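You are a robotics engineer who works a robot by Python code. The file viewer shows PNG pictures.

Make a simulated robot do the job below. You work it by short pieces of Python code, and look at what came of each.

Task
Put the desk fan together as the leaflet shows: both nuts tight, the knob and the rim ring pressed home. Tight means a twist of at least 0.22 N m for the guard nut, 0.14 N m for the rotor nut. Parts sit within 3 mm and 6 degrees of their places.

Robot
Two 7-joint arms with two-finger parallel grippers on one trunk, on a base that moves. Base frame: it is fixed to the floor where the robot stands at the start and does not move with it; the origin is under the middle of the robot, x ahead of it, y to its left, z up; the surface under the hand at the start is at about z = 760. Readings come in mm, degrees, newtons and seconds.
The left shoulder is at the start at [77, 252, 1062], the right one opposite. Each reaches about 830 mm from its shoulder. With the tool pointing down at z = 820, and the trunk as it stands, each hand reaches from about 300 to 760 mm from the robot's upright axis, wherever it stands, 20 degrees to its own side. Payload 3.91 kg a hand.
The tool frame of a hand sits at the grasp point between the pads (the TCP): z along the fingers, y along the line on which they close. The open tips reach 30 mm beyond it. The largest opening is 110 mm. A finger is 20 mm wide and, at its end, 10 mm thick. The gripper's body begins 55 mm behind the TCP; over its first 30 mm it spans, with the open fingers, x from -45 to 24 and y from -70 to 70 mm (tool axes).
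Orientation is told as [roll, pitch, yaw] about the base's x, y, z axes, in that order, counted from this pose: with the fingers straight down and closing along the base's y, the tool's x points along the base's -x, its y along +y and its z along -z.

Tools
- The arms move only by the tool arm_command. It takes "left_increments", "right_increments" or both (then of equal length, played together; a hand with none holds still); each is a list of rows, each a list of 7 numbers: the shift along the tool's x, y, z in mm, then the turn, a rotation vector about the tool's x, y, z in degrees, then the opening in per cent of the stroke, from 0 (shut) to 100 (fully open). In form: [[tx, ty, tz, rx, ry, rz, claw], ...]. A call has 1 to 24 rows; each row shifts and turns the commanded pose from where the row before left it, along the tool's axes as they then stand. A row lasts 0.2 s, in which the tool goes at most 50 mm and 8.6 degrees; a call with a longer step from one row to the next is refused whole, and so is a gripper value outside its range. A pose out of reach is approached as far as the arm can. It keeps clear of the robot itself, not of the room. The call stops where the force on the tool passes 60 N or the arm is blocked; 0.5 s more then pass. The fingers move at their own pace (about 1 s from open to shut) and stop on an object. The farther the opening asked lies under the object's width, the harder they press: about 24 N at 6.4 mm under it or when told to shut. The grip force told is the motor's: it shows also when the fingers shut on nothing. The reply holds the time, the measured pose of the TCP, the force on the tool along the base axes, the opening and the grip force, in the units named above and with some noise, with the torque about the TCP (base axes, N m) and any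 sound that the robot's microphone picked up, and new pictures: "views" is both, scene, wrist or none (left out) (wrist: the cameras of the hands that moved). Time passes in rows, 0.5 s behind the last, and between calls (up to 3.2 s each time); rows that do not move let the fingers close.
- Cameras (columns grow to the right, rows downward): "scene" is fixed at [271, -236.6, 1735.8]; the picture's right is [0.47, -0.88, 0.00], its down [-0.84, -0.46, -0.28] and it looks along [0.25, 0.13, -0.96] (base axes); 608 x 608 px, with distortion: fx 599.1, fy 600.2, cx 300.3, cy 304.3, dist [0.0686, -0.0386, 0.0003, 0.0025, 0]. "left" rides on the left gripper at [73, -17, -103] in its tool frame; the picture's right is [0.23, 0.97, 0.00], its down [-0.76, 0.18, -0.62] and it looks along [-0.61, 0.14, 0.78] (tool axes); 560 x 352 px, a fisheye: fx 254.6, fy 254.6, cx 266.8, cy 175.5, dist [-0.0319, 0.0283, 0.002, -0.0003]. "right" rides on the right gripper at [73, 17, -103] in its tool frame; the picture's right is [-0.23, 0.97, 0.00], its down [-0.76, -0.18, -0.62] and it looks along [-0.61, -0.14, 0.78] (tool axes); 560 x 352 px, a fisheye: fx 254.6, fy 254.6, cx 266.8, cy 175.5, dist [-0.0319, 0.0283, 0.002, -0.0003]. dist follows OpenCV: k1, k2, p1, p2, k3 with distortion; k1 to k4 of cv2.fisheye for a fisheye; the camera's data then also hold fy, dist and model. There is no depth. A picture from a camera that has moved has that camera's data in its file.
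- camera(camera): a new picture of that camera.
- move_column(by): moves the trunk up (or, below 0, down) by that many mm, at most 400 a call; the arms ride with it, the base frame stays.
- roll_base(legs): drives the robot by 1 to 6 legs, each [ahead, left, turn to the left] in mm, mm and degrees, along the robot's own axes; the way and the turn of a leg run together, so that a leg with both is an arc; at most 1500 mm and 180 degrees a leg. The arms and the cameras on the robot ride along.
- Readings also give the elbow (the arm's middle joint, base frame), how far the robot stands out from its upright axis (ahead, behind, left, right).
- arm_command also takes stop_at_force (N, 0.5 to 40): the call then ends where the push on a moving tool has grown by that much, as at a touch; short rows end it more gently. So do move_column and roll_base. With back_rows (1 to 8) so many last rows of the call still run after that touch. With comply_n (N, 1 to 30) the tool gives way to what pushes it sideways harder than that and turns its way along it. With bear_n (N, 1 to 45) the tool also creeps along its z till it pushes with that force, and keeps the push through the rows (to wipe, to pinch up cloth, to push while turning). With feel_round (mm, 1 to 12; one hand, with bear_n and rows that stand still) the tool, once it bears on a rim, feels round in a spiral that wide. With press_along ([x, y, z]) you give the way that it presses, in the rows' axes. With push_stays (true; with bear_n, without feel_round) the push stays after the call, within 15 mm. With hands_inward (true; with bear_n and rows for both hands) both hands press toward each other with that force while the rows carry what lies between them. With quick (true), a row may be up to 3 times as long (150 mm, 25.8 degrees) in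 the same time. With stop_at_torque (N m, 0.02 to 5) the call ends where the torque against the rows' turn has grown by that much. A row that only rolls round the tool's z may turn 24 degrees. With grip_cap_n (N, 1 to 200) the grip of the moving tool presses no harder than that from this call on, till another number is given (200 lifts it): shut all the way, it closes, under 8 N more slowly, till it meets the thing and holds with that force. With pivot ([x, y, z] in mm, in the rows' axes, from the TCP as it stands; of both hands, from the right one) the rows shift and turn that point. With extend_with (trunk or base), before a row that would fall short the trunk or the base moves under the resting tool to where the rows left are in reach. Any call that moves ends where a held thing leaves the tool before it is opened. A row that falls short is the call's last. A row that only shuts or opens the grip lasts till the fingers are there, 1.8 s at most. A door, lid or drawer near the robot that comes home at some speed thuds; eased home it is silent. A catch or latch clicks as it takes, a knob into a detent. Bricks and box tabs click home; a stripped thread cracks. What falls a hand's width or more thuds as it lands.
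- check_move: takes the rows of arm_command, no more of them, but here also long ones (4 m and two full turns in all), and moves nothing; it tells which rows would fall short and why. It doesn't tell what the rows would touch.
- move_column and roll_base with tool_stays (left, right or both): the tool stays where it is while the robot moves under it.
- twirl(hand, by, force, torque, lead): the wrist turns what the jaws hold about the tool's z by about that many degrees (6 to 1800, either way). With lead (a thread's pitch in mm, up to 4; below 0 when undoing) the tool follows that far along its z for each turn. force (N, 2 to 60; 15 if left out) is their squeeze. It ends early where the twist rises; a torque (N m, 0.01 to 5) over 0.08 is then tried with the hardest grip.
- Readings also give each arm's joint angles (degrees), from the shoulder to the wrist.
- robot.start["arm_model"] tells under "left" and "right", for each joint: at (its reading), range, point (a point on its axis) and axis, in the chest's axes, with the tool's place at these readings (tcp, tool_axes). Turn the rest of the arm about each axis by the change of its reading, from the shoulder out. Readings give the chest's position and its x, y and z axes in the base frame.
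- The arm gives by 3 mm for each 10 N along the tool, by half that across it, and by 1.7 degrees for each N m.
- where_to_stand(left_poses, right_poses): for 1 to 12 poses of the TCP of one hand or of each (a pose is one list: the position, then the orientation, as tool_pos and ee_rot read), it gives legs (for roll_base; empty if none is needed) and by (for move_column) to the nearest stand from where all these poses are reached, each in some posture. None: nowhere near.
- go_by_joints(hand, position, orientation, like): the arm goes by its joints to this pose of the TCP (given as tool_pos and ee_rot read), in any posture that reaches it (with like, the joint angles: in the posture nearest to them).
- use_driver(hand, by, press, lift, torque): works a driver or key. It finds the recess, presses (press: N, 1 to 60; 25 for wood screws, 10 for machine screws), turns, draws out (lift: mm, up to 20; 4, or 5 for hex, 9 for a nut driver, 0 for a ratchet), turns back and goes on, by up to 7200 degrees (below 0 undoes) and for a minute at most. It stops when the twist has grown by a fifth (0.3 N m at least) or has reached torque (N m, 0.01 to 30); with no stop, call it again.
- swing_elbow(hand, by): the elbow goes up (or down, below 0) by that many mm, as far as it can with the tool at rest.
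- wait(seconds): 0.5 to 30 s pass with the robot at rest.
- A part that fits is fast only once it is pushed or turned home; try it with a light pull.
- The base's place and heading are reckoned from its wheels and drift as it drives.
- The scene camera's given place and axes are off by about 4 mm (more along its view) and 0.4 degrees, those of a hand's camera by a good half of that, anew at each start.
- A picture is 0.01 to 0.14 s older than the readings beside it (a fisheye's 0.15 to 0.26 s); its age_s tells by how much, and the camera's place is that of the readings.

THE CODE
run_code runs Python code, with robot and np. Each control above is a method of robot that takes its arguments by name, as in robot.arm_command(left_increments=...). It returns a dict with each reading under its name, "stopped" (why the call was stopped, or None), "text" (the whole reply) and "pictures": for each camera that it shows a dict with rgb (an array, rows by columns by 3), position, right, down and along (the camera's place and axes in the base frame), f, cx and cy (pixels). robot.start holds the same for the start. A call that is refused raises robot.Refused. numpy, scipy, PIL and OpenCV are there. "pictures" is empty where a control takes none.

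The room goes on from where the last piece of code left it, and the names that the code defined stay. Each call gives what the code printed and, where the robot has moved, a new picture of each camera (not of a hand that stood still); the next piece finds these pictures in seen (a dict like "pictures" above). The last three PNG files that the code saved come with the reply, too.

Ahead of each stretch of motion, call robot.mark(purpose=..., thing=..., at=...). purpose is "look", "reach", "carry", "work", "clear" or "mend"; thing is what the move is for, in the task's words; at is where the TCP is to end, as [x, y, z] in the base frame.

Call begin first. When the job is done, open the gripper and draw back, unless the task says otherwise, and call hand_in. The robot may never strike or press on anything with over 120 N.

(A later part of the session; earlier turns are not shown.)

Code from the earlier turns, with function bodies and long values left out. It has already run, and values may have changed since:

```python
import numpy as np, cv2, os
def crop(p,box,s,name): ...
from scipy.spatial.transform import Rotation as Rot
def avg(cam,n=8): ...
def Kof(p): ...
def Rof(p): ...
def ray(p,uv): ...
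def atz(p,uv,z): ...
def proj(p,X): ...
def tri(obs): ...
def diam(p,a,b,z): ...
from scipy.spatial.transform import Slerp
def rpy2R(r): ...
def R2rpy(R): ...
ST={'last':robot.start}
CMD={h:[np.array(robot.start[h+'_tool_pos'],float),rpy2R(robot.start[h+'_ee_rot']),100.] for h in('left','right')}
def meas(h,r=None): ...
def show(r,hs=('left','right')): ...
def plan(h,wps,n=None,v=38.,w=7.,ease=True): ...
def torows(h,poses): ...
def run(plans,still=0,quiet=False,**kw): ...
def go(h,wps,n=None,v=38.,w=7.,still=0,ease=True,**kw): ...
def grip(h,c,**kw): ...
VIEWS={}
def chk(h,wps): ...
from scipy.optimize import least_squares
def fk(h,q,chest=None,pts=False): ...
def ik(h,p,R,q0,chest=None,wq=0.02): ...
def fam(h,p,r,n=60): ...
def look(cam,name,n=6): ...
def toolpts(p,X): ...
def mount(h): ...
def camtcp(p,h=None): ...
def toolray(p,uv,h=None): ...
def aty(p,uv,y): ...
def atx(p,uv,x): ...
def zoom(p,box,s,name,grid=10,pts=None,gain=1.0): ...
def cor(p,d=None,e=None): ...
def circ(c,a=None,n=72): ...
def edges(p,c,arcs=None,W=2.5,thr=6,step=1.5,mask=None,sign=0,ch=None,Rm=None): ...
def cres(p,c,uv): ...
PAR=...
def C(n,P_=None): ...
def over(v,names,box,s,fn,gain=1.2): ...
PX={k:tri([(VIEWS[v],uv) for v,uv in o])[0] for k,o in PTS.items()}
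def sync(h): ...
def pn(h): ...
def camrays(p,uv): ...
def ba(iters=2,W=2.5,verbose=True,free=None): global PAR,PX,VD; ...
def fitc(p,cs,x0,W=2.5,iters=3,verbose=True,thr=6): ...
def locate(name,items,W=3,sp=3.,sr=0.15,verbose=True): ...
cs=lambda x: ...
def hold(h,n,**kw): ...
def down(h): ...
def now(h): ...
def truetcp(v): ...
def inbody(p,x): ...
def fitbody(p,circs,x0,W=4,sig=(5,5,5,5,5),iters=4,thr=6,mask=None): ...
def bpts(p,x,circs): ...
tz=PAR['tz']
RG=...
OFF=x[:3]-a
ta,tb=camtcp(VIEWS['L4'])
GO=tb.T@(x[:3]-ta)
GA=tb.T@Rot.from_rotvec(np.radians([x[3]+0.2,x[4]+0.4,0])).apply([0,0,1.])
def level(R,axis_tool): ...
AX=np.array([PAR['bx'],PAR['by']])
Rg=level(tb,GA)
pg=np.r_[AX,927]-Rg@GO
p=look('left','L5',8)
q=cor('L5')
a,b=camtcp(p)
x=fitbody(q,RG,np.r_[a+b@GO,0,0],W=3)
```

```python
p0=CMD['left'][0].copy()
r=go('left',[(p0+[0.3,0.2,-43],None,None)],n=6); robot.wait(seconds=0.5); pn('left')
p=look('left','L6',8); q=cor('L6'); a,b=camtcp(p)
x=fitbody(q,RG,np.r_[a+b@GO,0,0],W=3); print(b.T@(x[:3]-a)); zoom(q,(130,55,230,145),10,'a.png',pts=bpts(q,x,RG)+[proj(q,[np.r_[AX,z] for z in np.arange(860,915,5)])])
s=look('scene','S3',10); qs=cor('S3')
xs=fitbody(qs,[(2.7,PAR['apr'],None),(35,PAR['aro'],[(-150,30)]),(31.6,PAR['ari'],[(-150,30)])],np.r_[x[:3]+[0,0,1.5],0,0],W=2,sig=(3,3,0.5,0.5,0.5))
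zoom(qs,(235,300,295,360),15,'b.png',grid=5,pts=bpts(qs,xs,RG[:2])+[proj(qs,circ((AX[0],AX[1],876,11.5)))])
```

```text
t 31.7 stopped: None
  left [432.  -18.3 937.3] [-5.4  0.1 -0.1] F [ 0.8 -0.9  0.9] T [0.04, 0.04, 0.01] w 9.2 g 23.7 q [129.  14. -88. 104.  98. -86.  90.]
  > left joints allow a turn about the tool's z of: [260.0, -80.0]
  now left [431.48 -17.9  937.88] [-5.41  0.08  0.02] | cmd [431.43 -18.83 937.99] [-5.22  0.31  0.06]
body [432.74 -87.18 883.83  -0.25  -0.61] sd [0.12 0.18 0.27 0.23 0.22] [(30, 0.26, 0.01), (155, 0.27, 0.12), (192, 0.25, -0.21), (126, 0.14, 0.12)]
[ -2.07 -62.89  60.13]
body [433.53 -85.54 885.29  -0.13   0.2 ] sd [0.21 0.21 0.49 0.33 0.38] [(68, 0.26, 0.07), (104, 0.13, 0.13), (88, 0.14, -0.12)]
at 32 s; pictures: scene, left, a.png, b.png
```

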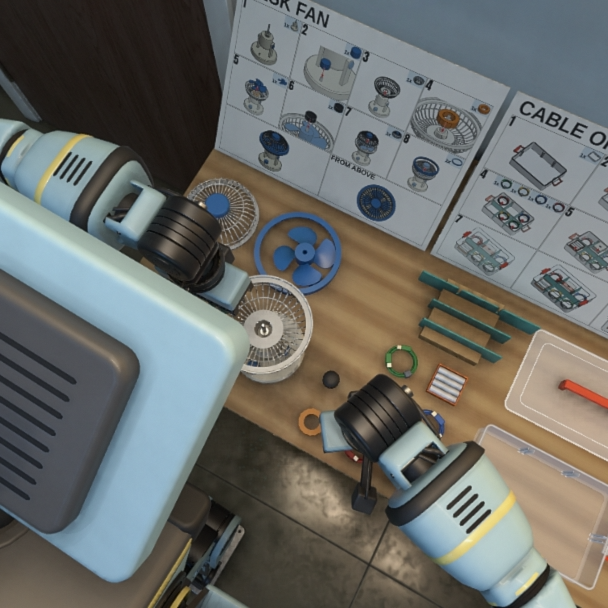

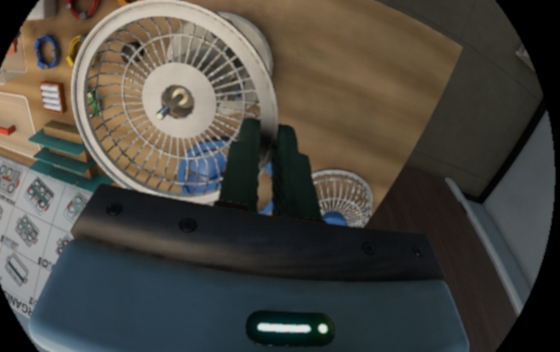

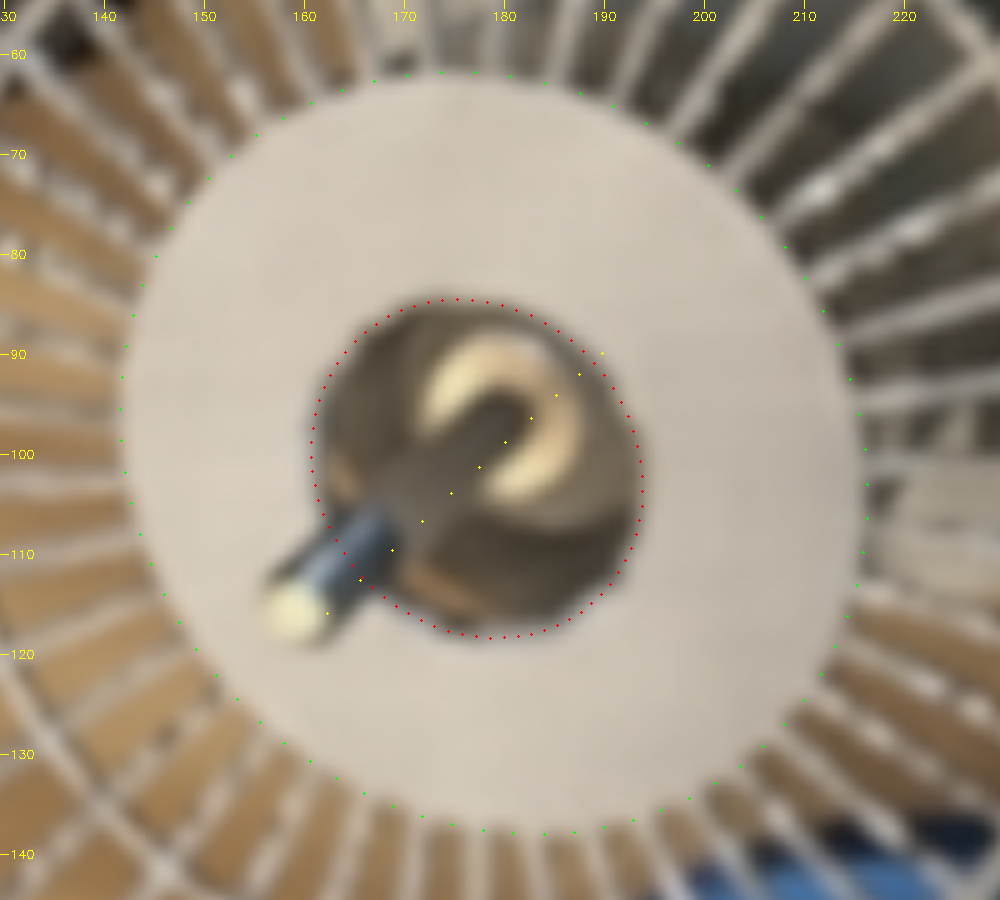

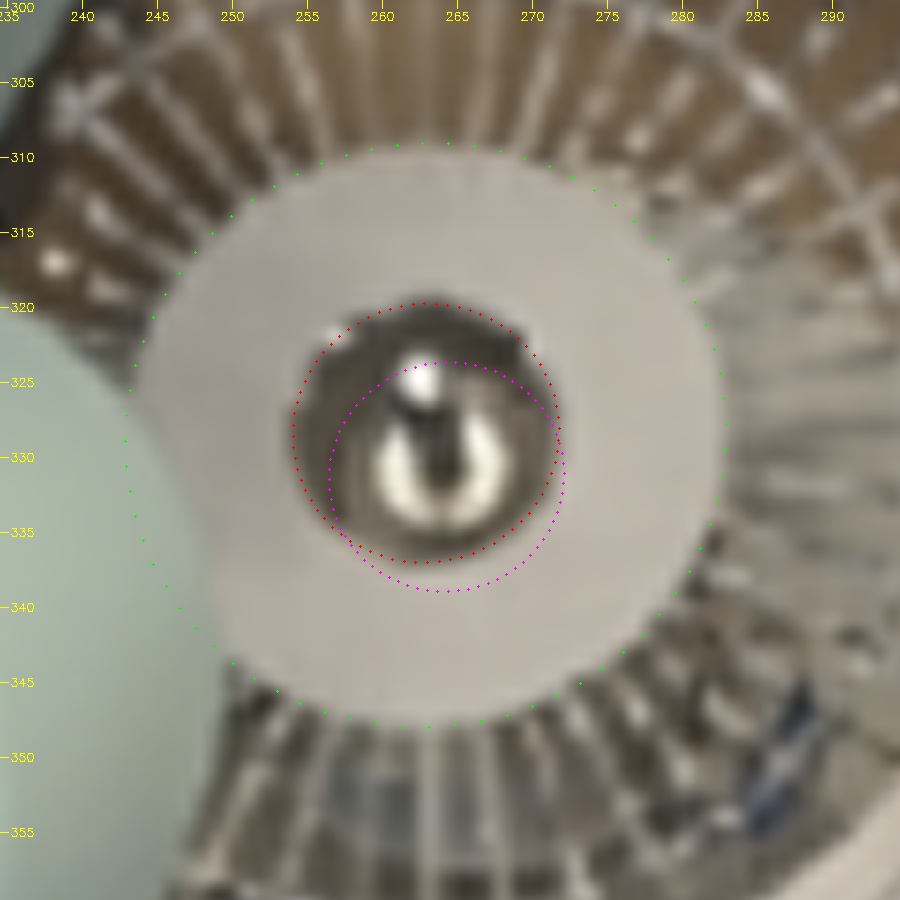

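```python
p0=CMD['left'][0].copy()
r=go('left',[(p0+[-0.6,-1.7,-5],None,None),(p0+[-0.6,-1.7,-25.8],None,None)],n=8,ease=False,stop_at_force=3); robot.wait(seconds=0.5); pn('left')
p=look('left','L7',8); q=cor('L7'); a,b=camtcp(p)
x=fitbody(q,RG,np.r_[a+b@GO,0,0],W=3); print(b.T@(x[:3]-a)); zoom(q,(130,55,230,145),10,'a.png',pts=bpts(q,x,RG)+[proj(q,[np.r_[AX,z] for z in np.arange(860,915,5)])])
s=look('scene','S4',10); qs=cor('S4')
RGS=[(2.7,PAR['apr'],None),(35,PAR['aro'],[(-150,30)]),(31.6,PAR['ari'],[(-150,30)])]
xs=fitbody(qs,RGS,np.r_[AX,860.2,0,0],W=2,sig=(3,3,0.5,1,1))
zoom(qs,(235,300,295,360),15,'b.png',grid=5,pts=bpts(qs,xs,RG[:2]))
```

```text
t 34.7 stopped: stopped in row 8 (left hand): the force on the tool changed by as much as was asked; the commanded pose now lies on the row's line, as far along as the tool got
  left [430.  -20.7 912.5] [-5.4  0.1  0. ] F [0.4 1.  0. ] T [0.03, -0.03, 0.05] w 9.2 g 24.0 q [127.  14. -90. 105.  95. -84.  91.]
  > left joints allow a turn about the tool's z of: [260.0, -80.0]
  > stopped in row 8 (left hand): the force on the tool changed by as much as was asked; the commanded pose now lies on the row's line, as far along as the tool got
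  now left [430.22 -19.98 913.09] [-5.44  0.12  0.06] | cmd [430.23 -19.96 913.1 ] [-5.43  0.12  0.06]
body [432.27 -89.23 858.7   -0.41  -0.56] sd [0.13 0.19 0.29 0.24 0.22] [(31, 0.23, -0.22), (151, 0.34, 0.04), (191, 0.25, -0.16), (126, 0.17, 0.14)]
[ -2.15 -63.08  60.55]
body [432.56 -87.76 860.15  -0.13   0.23] sd [0.23 0.25 0.49 0.44 0.51] [(71, 0.23, 0.11), (98, 0.13, 0.13), (87, 0.13, -0.14)]
at 35 s; pictures: scene, left, a.png, b.png
```

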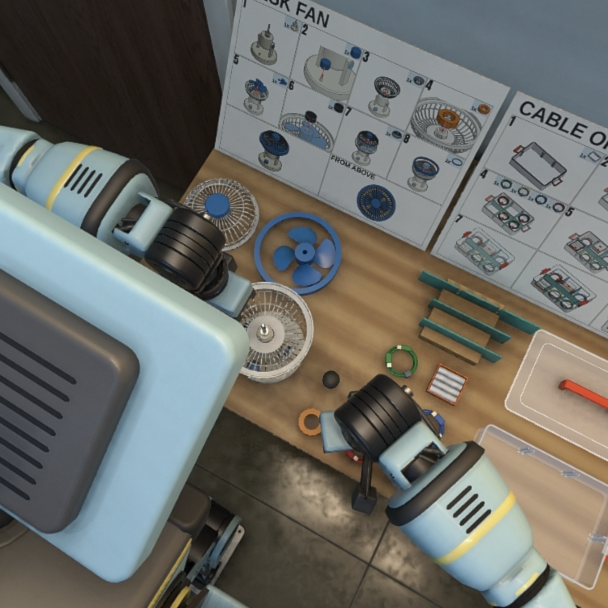

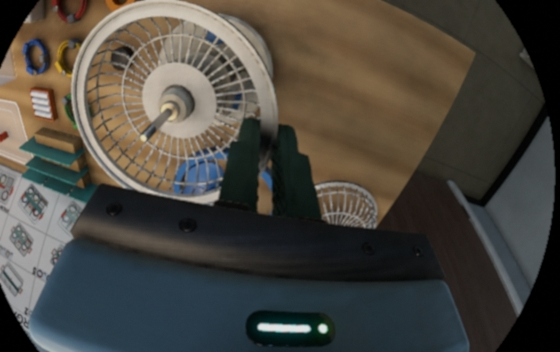

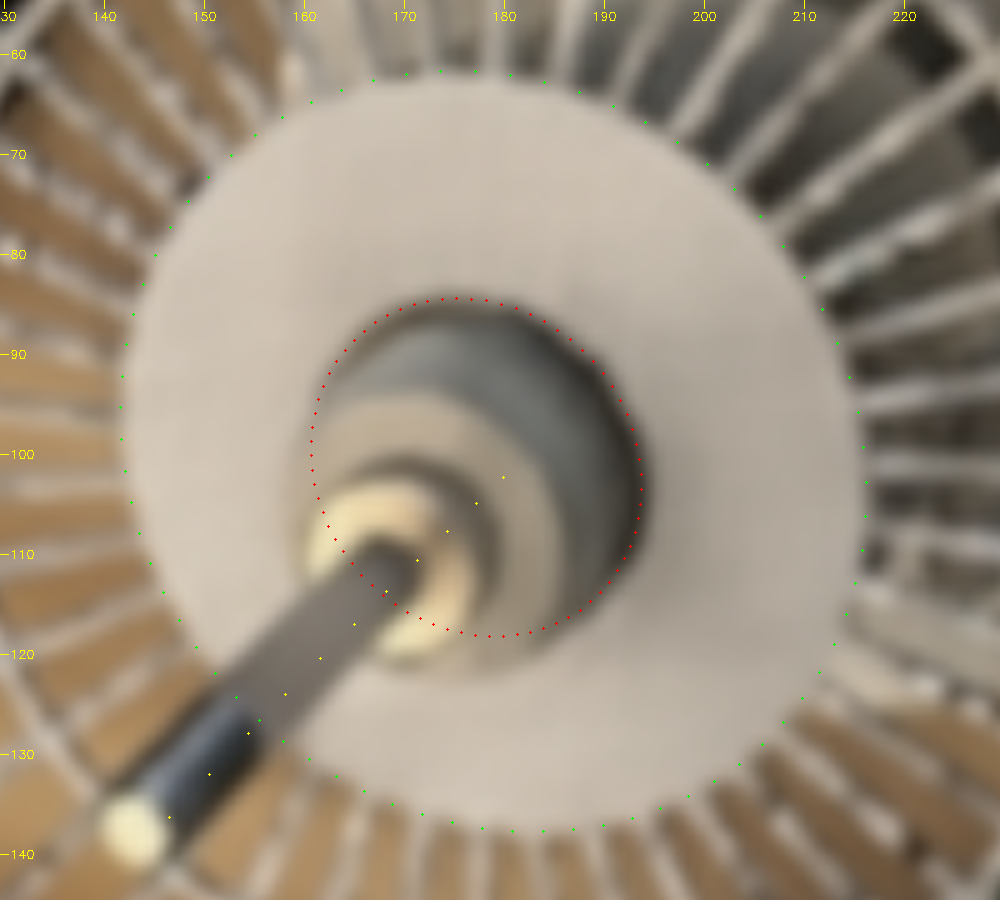

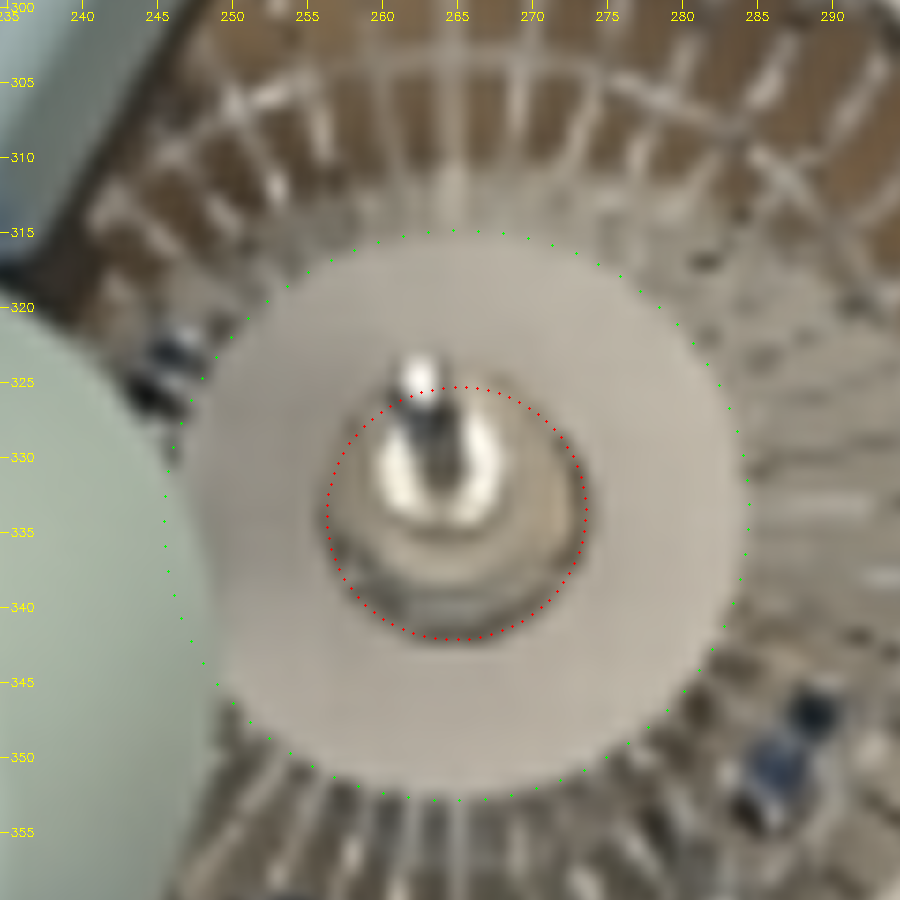

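```python
L1=cor('L1'); R5=cor('R5'); S0c=cor('S0'); R0c=cor('R0')
print('post foot L1',atz(L1,[(33.5,75.5),(37.5,93.5)],PAR['b2z']))
print('post foot R5',atz(R5,[(306.5,123.5),(313.5,122.3)],PAR['b2z']))
print('right post top',tri([(S0c,(283.3,347.5)),(R0c,(416.3,49.5))]), 'pivot', tri([(S0c,(286.7,350.2)),(R0c,(410.5,47.8))]))
ang=np.degrees(np.arctan2(PAR['by']-PX['pin'][1],PAR['bx']-PX['pin'][0])); print('base yaw',ang)
def Rhold(tilt,yaw): return Rot.from_euler('z',yaw,degrees=True).as_matrix()@Rot.from_euler('x',-(90-tilt),degrees=True).as_matrix()@rpy2R((0,0,-90))
RH=Rhold(27,ang); u=Rot.from_euler('z',ang,degrees=True).apply([0,1.,0]); print(RH,R2rpy(RH))
tip=np.r_[AX,806]+u*32; PH=tip-30*RH[:,2]; print(PH)
q=np.array(ST['last']['left_joint angles'])
sync('left'); p0=CMD['left'][0]
mid=Slerp([0,1],Rot.from_matrix([CMD['left'][1],RH]))
WL=[(p0+[0,3,28],None,22),((432,45,935),mid(0.35).as_matrix(),28),((436,55,870),mid(0.85).as_matrix(),34),(PH-45*RH[:,2],RH,38)]
pl=plan('left',WL); print(len(pl))
for P_,R_,c in pl:
    q,e=ik('left',P_,R_,q); tp=P_+30*R_[:,2]; cor_=[P_+R_@np.array([x,y,z]) for x in(-45,24) for y in np.linspace(-70,70,9) for z in(-55,-85)]
    d=min(np.hypot(max(0,np.hypot(*(c_[:2]-AX))-72),max(0,c_[2]-896,860-c_[2])) for c_ in cor_)
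    print(np.round(P_),np.round(q),round(e,1),'tip r,z',round(np.hypot(*(tp[:2]-AX))),round(tp[2]),'body clr',round(d),'cam z',round((P_+R_@np.array([73,-17,-103]))[2]))
print(robot.check_move(left_increments=torows('left',pl+[(PH,RH,38)]))['text'])
```

```text
post foot L1 [[424.61 -55.2  782.46]
 [444.09 -53.77 782.46]]
post foot R5 [[425.71 -57.92 782.46]
 [425.75 -52.25 782.46]]
right post top (array([ 431.64, -118.98,  840.2 ]), [0.4, 0.4]) pivot (array([ 431.51, -124.21,  830.22]), [0.3, 0.3])
base yaw -2.679274639486484
[[ 0.02  1.   -0.04]
 [ 0.45 -0.05 -0.89]
 [-0.89 -0.   -0.45]] [ -0.   -63.   -92.68]
[435.67 -28.67 819.62]
18
[430. -19. 925.] [128.  14. -89. 105.  96. -85.  91.] 0.0 tip r,z 65 895 body clr 84 cam z 1029
[430. -15. 941.] [129.  15. -88. 106.  97. -86.  89.] 0.0 tip r,z 69 911 body clr 100 cam z 1044
[430.  -5. 941.] [128.  19. -87. 110.  94. -83.  85.] 0.0 tip r,z 77 911 body clr 100 cam z 1039
[431.   9. 940.] [127.  24. -87. 115.  91. -80.  80.] 0.0 tip r,z 90 911 body clr 102 cam z 1033
[431.  25. 939.] [126.  29. -86. 119.  88. -77.  74.] 0.0 tip r,z 104 910 body clr 105 cam z 1025
[432.  38. 937.] [125.  33. -85. 123.  86. -73.  68.] 0.0 tip r,z 115 909 body clr 109 cam z 1016
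[432.  45. 935.] [123.  37. -85. 125.  84. -70.  61.] 0.0 tip r,z 120 908 body clr 113 cam z 1006
[432.  47. 932.] [121.  40. -85. 127.  82. -65.  55.] 0.0 tip r,z 120 906 body clr 114 cam z 995
[433.  49. 927.] [119.  42. -84. 128.  80. -61.  48.] 0.0 tip r,z 121 902 body clr 115 cam z 980
[433.  51. 919.] [116.  45. -85. 128.  79. -56.  40.] 0.0 tip r,z 121 896 body clr 115 cam z 963
[434.  52. 910.] [113.  47. -85. 128.  79. -50.  31.] 0.0 tip r,z 120 888 body clr 110 cam z 945
[434.  54. 900.] [111.  49. -85. 128.  81. -45.  20.] 0.0 tip r,z 120 879 body clr 106 cam z 925
[435.  54. 889.] [108.  50. -86. 126.  84. -40.   8.] 0.0 tip r,z 119 870 body clr 102 cam z 905
[436.  55. 878.] [104.  51. -85. 124.  90. -37.  -6.] 0.0 tip r,z 118 860 body clr 100 cam z 884
[436.  54. 867.] [100.  51. -83. 121.  97. -35. -21.] 0.0 tip r,z 116 850 body clr 98 cam z 864
[437.  37. 854.] [ 96.  47. -81. 118. 102. -34. -34.] 0.0 tip r,z 98 839 body clr 81 cam z 843
[437.  18. 844.] [ 93.  44. -80. 114. 104. -35. -43.] 0.0 tip r,z 78 830 body clr 62 cam z 827
[438.  11. 840.] [ 92.  43. -79. 113. 106. -35. -46.] 0.0 tip r,z 72 826 body clr 56 cam z 822
every row is in reach
at 35 s; pictures: scene
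```

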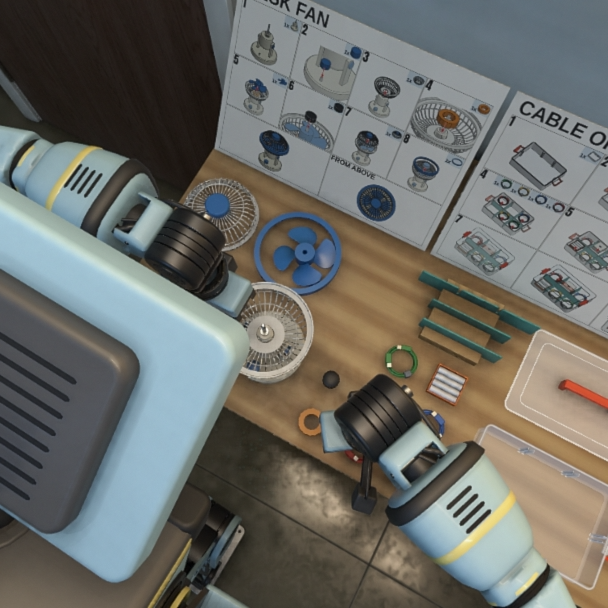

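```python
robot.mark(purpose='clear',thing='rear guard',at=[430,-15,941])
r=grip('left',21,quiet=True)
tip=np.r_[AX,805]+u*30.5; PH=tip-30*RH[:,2]
robot.mark(purpose='reach',thing='fan base (to steady it)',at=[round(float(v)) for v in PH])
p0=CMD['left'][0]
r=go('left',[(p0+[0,1,16],None,21),(p0+[0,4,30],None,22),((432,40,935),mid(0.35).as_matrix(),28),((436,45,870),mid(0.85).as_matrix(),32),(PH-35*RH[:,2],RH,33)]); robot.wait(seconds=0.5); pn('left')
p=look('left','L8',8); over('L8',['base','btop','motor'],(120,20,420,240),4,'a.png',gain=1.3)
s=look('scene','S5',10); qs=cor('S5'); xs=fitbody(qs,RGS,np.r_[AX,860.2,0,0],W=2,sig=(3,3,0.5,1,1))
```

```text
t 40.0 stopped: None
  left [437.9   0.8 832.8] [ -0.4 -63.1 -92.2] F [-0.3 -0.9  0.4] T [-0.01, 0.01, 0.01] w 35.9 g 0.1 q [ 93.  41. -81. 113. 104. -34. -43.]
  > left joints allow a turn about the tool's z of: [130.0, -260.0]
  now left [437.12   1.63 832.88] [ -0.57 -63.08 -92.06] | cmd [437.06   0.98 834.51] [ -0.   -63.   -92.68]
body [432.56 -87.73 860.15   0.09   0.19] sd [0.24 0.26 0.49 0.44 0.52] [(66, 0.27, 0.1), (100, 0.21, 0.12), (87, 0.12, -0.15)]
at 41 s; pictures: scene, left, a.png
```

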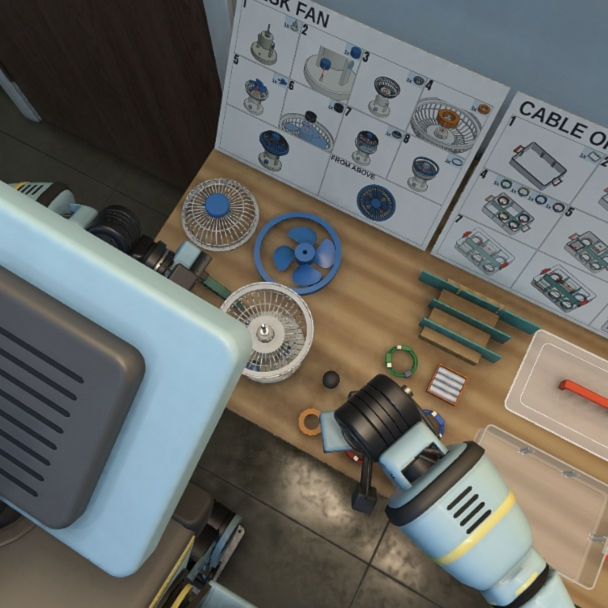

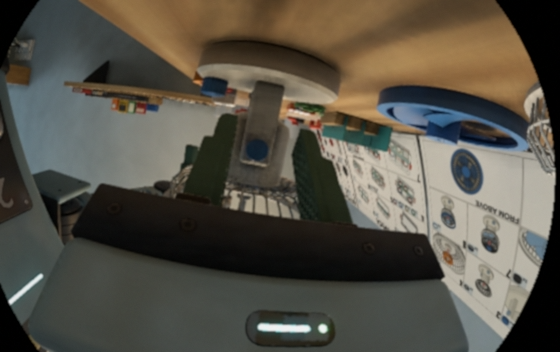

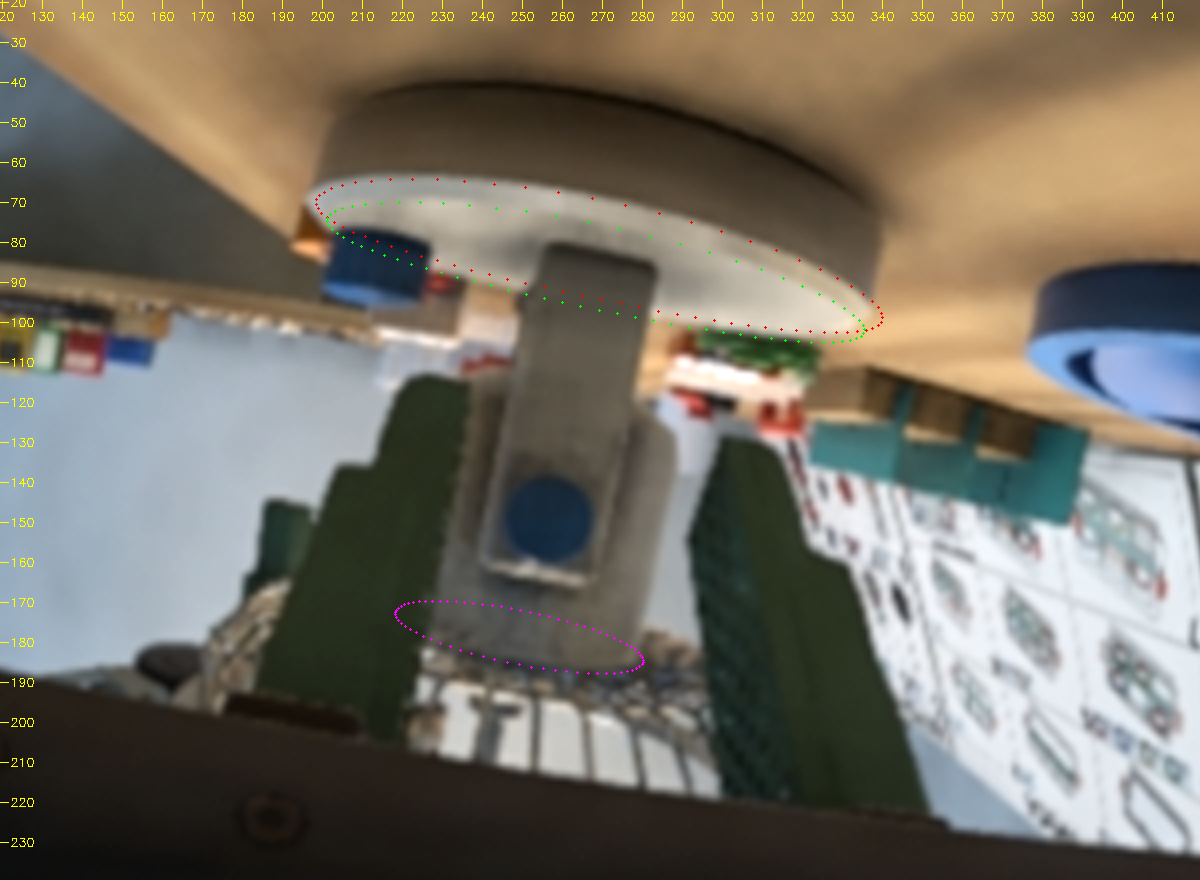

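```python
L8=cor('L8')
def aty_base(p,uv,y):
    d=ray(p,uv); o=np.array(p['position']); return o+d*((y-o[1])/d[:,1])[:,None]
t=locate('L8',[('base',[(10,170)]),('btop',[(190,230),(300,340)]),('gto',[(100,200)]),('gbo',[(100,190)])],W=2,sp=1.5); L8=cor('L8')
print(aty_base(L8,[(254.5,81),(283.5,86.5),(240.3,162),(267.5,166.5),(256.5,149)],-52.5))
zoom(VIEWS['L8'],(400,130,550,330),5,'b.png')
CMD['left'][0],CMD['left'][1]=truetcp('L8')
r=go('left',[(PH,RH,31)],n=5,still=1); pn('left')
p=look('left','L9',6); zoom(p,(180,50,360,220),5,'a.png',gain=1.5)
```

```text
L8 shift [2.02 1.13 0.94] rot [ 0.06 -0.13  0.01] tcp [438.05   2.18 833.08] vs cam [436.05   1.07 832.26] vs read [437.9   0.8 832.8] cost 6.2
[[423.14 -52.5  784.6 ]
 [443.98 -52.5  784.11]
 [424.93 -52.5  843.33]
 [444.69 -52.5  842.76]
 [434.43 -52.5  831.94]]
t 41.8 stopped: None
  left [435.3 -34.2 819.2] [  0.2 -63.1 -93. ] F [ 0.4  0.7 -0.2] T [-0.04, 0.01, 0.02] w 34.6 g 0.1 q [ 94.  36. -84. 110. 100. -31. -40.]
  > left joints allow a turn about the tool's z of: [130.0, -260.0]
  now left [435.26 -33.01 819.32] [  0.16 -63.02 -92.99] | cmd [435.6  -30.17 818.62] [ -0.   -63.   -92.68]
at 42 s; pictures: scene, left, b.png, a.png
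```

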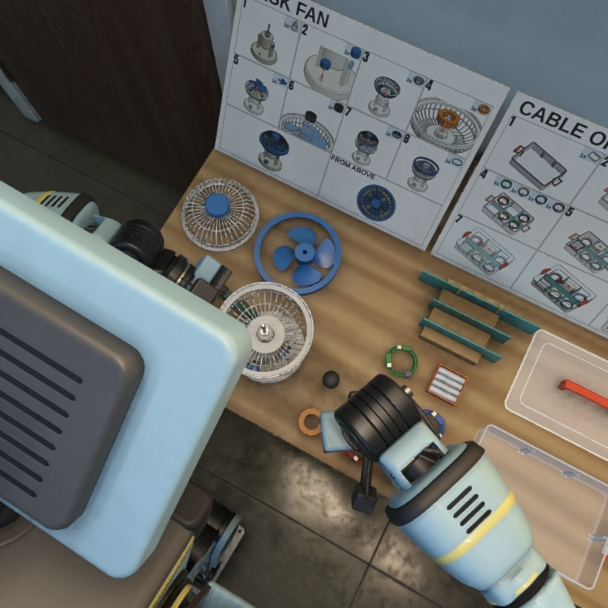

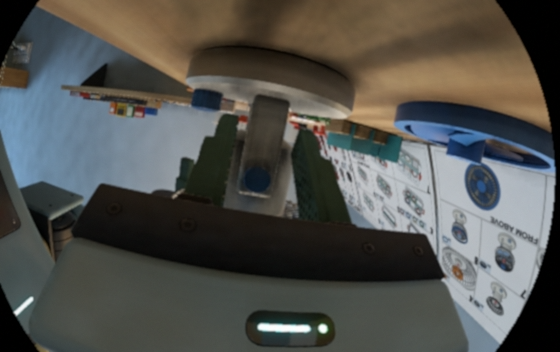

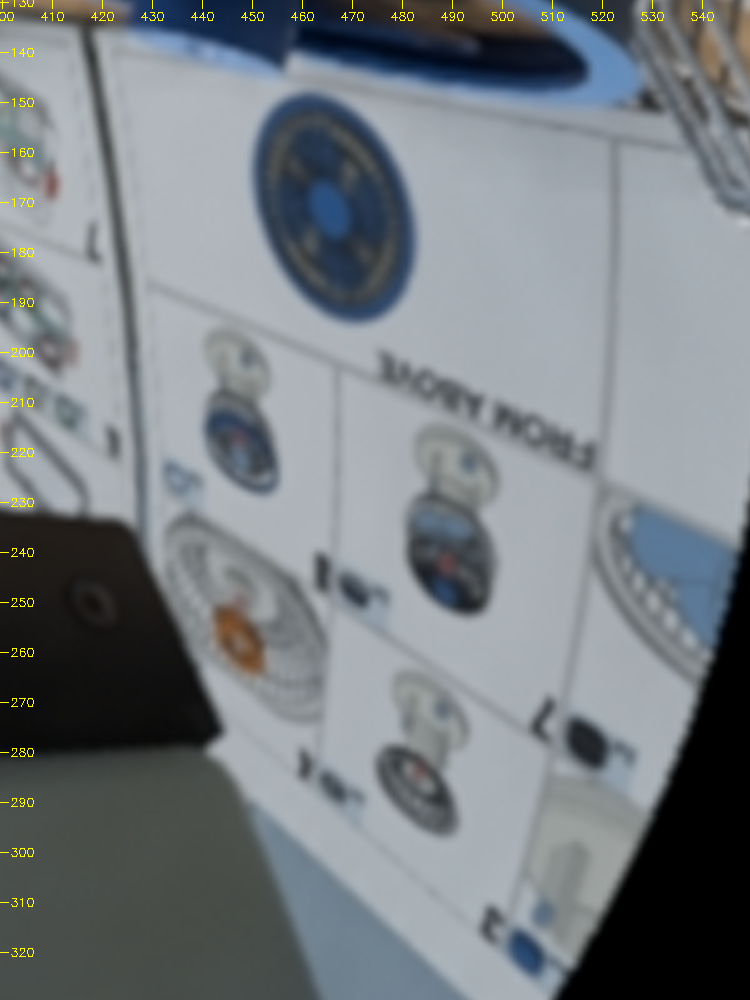

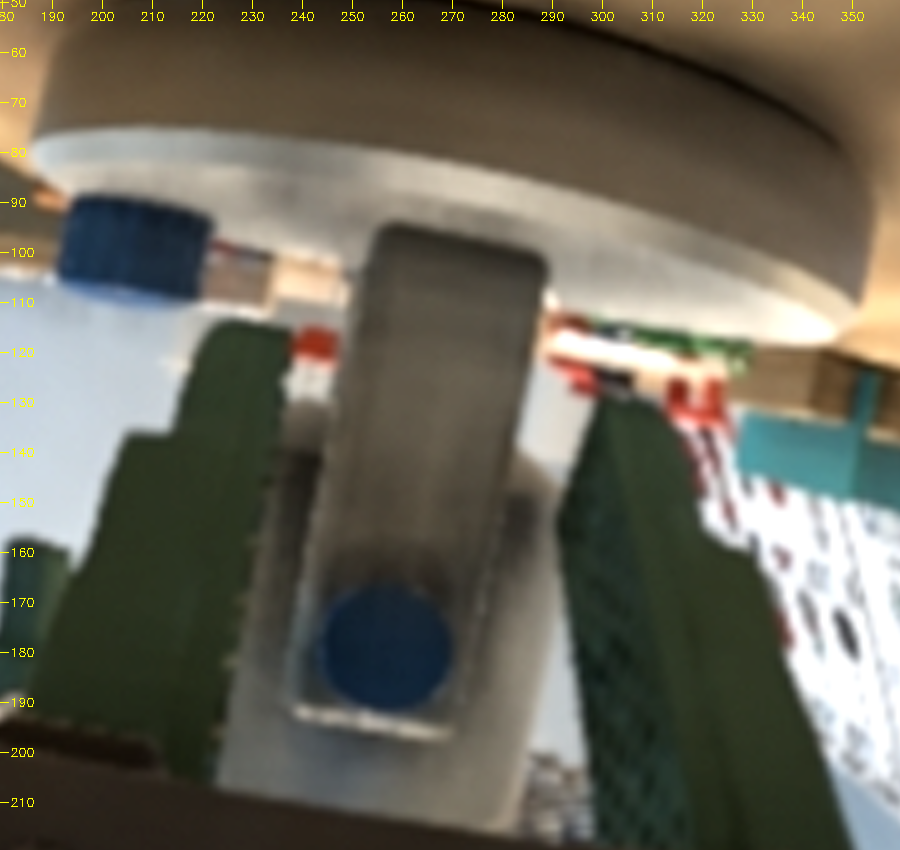

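```python
p0,R_,c=CMD['left']
r=run({'left':[(p0+[0,2.2,0],R_,26),(p0+[0,2.2,0],R_,0)]}); pn('left')
s=look('scene','S6',10); qs=cor('S6'); xs=fitbody(qs,RGS,np.r_[AX,860.2,0,0],W=2,sig=(3,3,0.5,1,1))
```

```text
t 42.5 stopped: None
  left [434.7 -31.3 820.1] [  0.  -63.2 -92.8] F [ 0.2 -1.6  0.6] T [-0.03, 0.02, 0.04] w 21.8 g 23.8 q [ 94.  36. -84. 110. 100. -31. -40.]
  > left joints allow a turn about the tool's z of: [130.0, -260.0]
  now left [434.94 -30.6  820.29] [  0.04 -63.07 -92.86] | cmd [435.6  -27.97 818.62] [ -0.   -63.   -92.68]
body [432.92 -87.49 860.16   0.06   0.28] sd [0.23 0.25 0.49 0.44 0.51] [(66, 0.21, 0.08), (99, 0.22, 0.13), (87, 0.14, -0.12)]
at 43 s; pictures: scene, left
```

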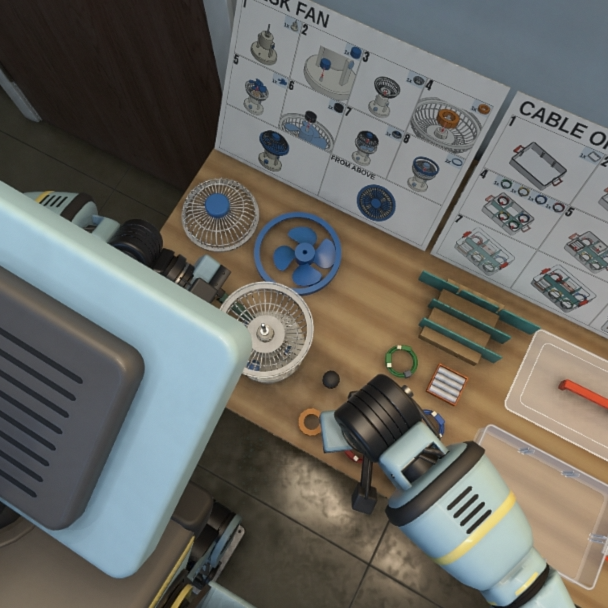

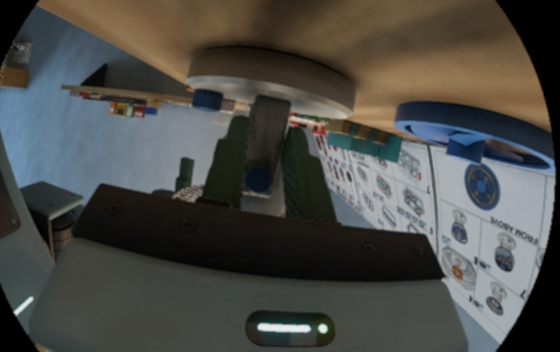

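```python
AX=AX+np.array([0.35,0.25])
L1=cor('L1'); L2=cor('L2')
for nm,pix in(('ring1',[(141,75),(245,80),(192,129),(190,26)]),):
    for z in(762,765,768):
        X=atz(L1,pix,z); print(nm,z,np.hypot(X[:,0]-PAR['ax'],X[:,1]-PAR['ay']))
robot.mark(purpose='reach',thing='guard nut',at=[360.3,-205.6,794.5])
sync('right')
r=go('right',[((361,-215,858),None,52),((360.3,-205.6,826),(0,0,35),51)],n=6); robot.wait(seconds=0.5); pn('right')
p=look('right','R10',8)
itN=[('oto',None),('oti',None),('obot',[(170,260)])]
t=locate('R10',itN+[('ntop',[(-60,100)])],W=4); over('R10',['oto','oti','obot','ntop'],(180,30,360,210),5,'a.png')
```

```text
ring1 762 [47.36 47.3  48.76 47.44]
ring1 765 [45.95 47.51 47.09 47.72]
ring1 768 [44.57 47.74 45.44 48.01]
t 44.3 stopped: None
  right [ 360.4 -206.4  825.6] [-0.3 -0.1 35.2] F [0.7 0.  0.5] T [0.03, 0.02, 0.01] w 56.1 g 0.0 q [116.  55. -94. 137.  81. -87.  47.]
  > right joints allow a turn about the tool's z of: [120.0, -220.0]
  now right [ 360.57 -205.53  826.48] [-0.21 -0.14 35.21] | cmd [ 360.3 -205.6  826. ] [ 0.  0. 35.]
R10 shift [ 0.91 -0.1   0.3 ] rot [-0.    0.02 -0.08] tcp [ 361.35 -206.26  826.93] vs cam [ 360.44 -206.06  826.65] vs read [ 360.4 -206.4  825.6] cost 8.7
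at 45 s; pictures: scene, right, a.png
```

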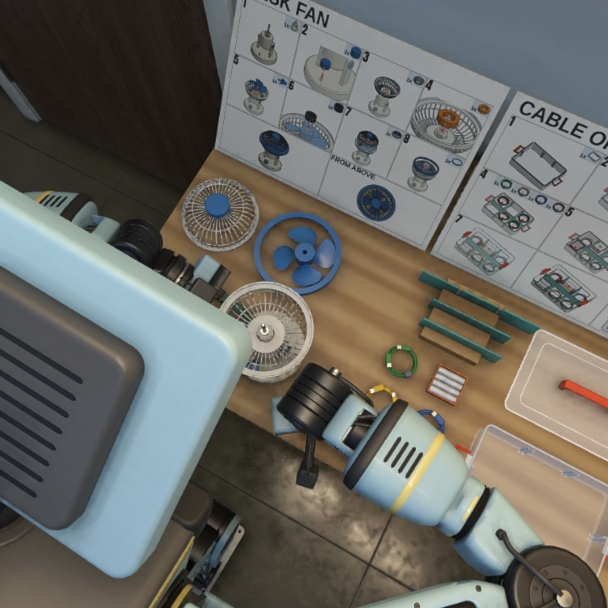

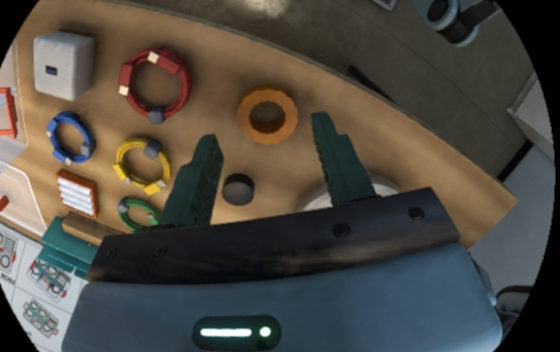

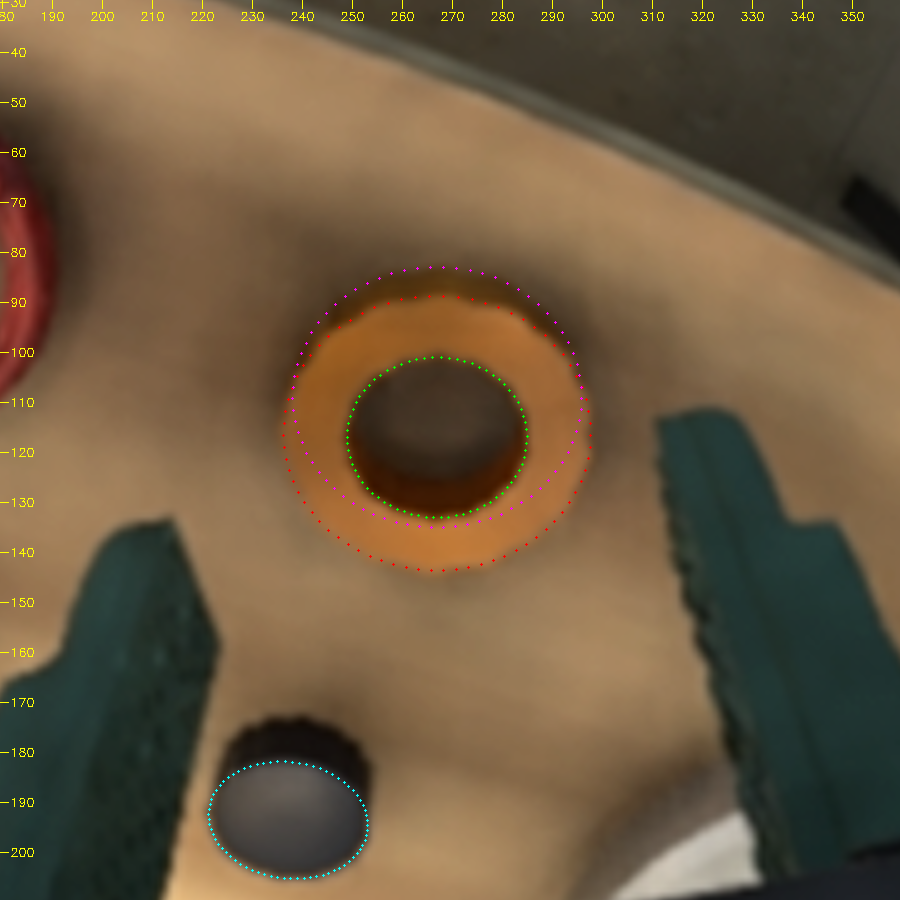

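```python
p0=CMD['right'][0].copy()
r=go('right',[(p0+[-0.7,0.4,-32.3],None,47)],n=5,still=1,quiet=True); pn('right')
r=grip('right',0); pn('right')
p=look('right','R11',8); q=cor('R11'); a,b=camtcp(p)
ON=[(12.4,PAR['oro'],[(-30+35,30+35),(150+35,210+35)]),(12.4,PAR['ori'],None)]
x=fitbody(q,ON,np.r_[PAR['ox'],PAR['oy'],PAR['tz'],0,0],W=3,sig=(3,3,0.5,0.3,0.3)); NO=b.T@(x[:3]-a); print(NO)
zoom(q,(190,80,350,210),6,'a.png',pts=bpts(q,x,ON),gain=1.2)
```

```text
now right [ 359.52 -204.93  793.76] [-0.08 -0.04 35.14] | cmd [ 359.6 -205.2  793.7] [ 0.  0. 35.]
t 47.1 stopped: None
  right [ 358.9 -207.2  793.3] [-0.2 -0.1 35.2] F [ 1.5 -0.5  0.1] T [0.04, -0.01, 0.01] w 41.1 g 23.8 q [113.  54. -97. 136.  75. -84.  48.]
  > right joints allow a turn about the tool's z of: [120.0, -220.0]
  now right [ 359.51 -205.12  793.71] [-0.08 -0.04 35.13] | cmd [ 359.6 -205.2  793.7] [ 0.  0. 35.]
body [ 359.8  -204.63  760.57   -0.13    0.13] sd [0.24 0.14 0.36 0.28 0.27] [(48, 0.38, 0.28), (82, 0.21, -0.2)]
[ 0.13 -0.12 32.84]
at 47 s; pictures: scene, right, a.png
```

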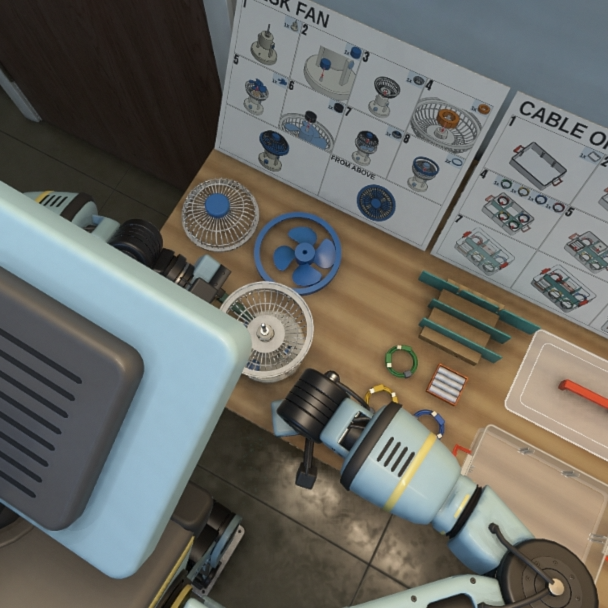

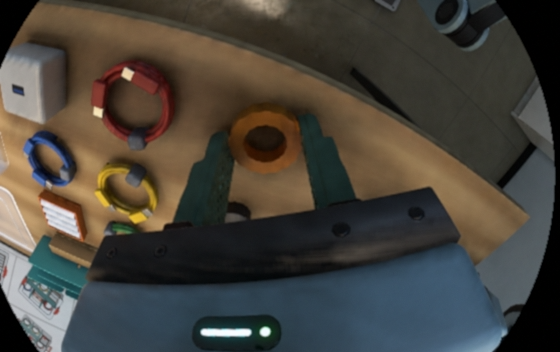

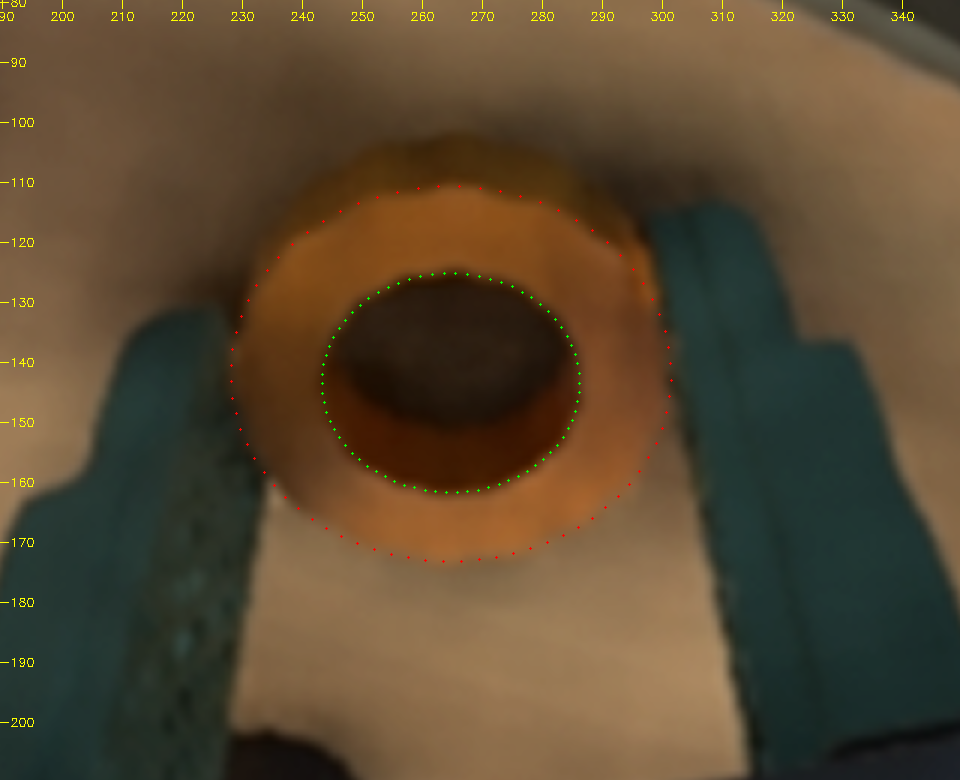

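```python
robot.mark(purpose='carry',thing='guard nut',at=[433.2,-87,909])
p0=CMD['right'][0].copy()
W_=[(p0+[-3,-6,55],(0,0,35),None),((368,-195,930),(0,0,58),None),((415,-120,966),(0,0,100),None),((AX[0],AX[1],960),(0,0,125),None)]
print(robot.check_move(right_increments=torows('right',plan('right',W_,w=8)))['text'])
r=go('right',W_,w=8); robot.wait(seconds=0.5); pn('right')
p=look('right','R12',8); q=cor('R12'); a,b=camtcp(p)
zoom(q,(120,0,420,230),4,'a.png',pts=bpts(q,np.r_[AX,860.1,0,0],RG)+[proj(q,[np.r_[AX,z] for z in np.arange(860,915,5)])],gain=1.1)
show(ST['last'],('left',))
```

```text
every row is in reach
t 50.6 stopped: None
  right [432.2 -89.4 960.4] [ -0.1   0.  125.2] F [0.3 0.8 0.1] T [-0.01, -0.01, -0.01] w 41.1 g 24.0 q [126.  29. -80. 114.  98. -99. -40.]
  > right joints allow a turn about the tool's z of: [230.0, -130.0]
  now right [433.49 -88.24 961.03] [ -0.16   0.06 125.09] | cmd [433.28 -87.09 960.  ] [  0.   0. 125.]
t 50.6 stopped: None
  left [435.2 -31.  820.2] [  0.  -63.  -92.6] F [ 0.6  0.9 -0.1] T [-0.14, 0.17, 0.03] w 21.8 g 24.2 q [ 93.  36. -84. 110. 100. -31. -41.]
  > right joints allow a turn about the tool's z of: [230.0, -130.0]
at 51 s; pictures: scene, right, a.png
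```

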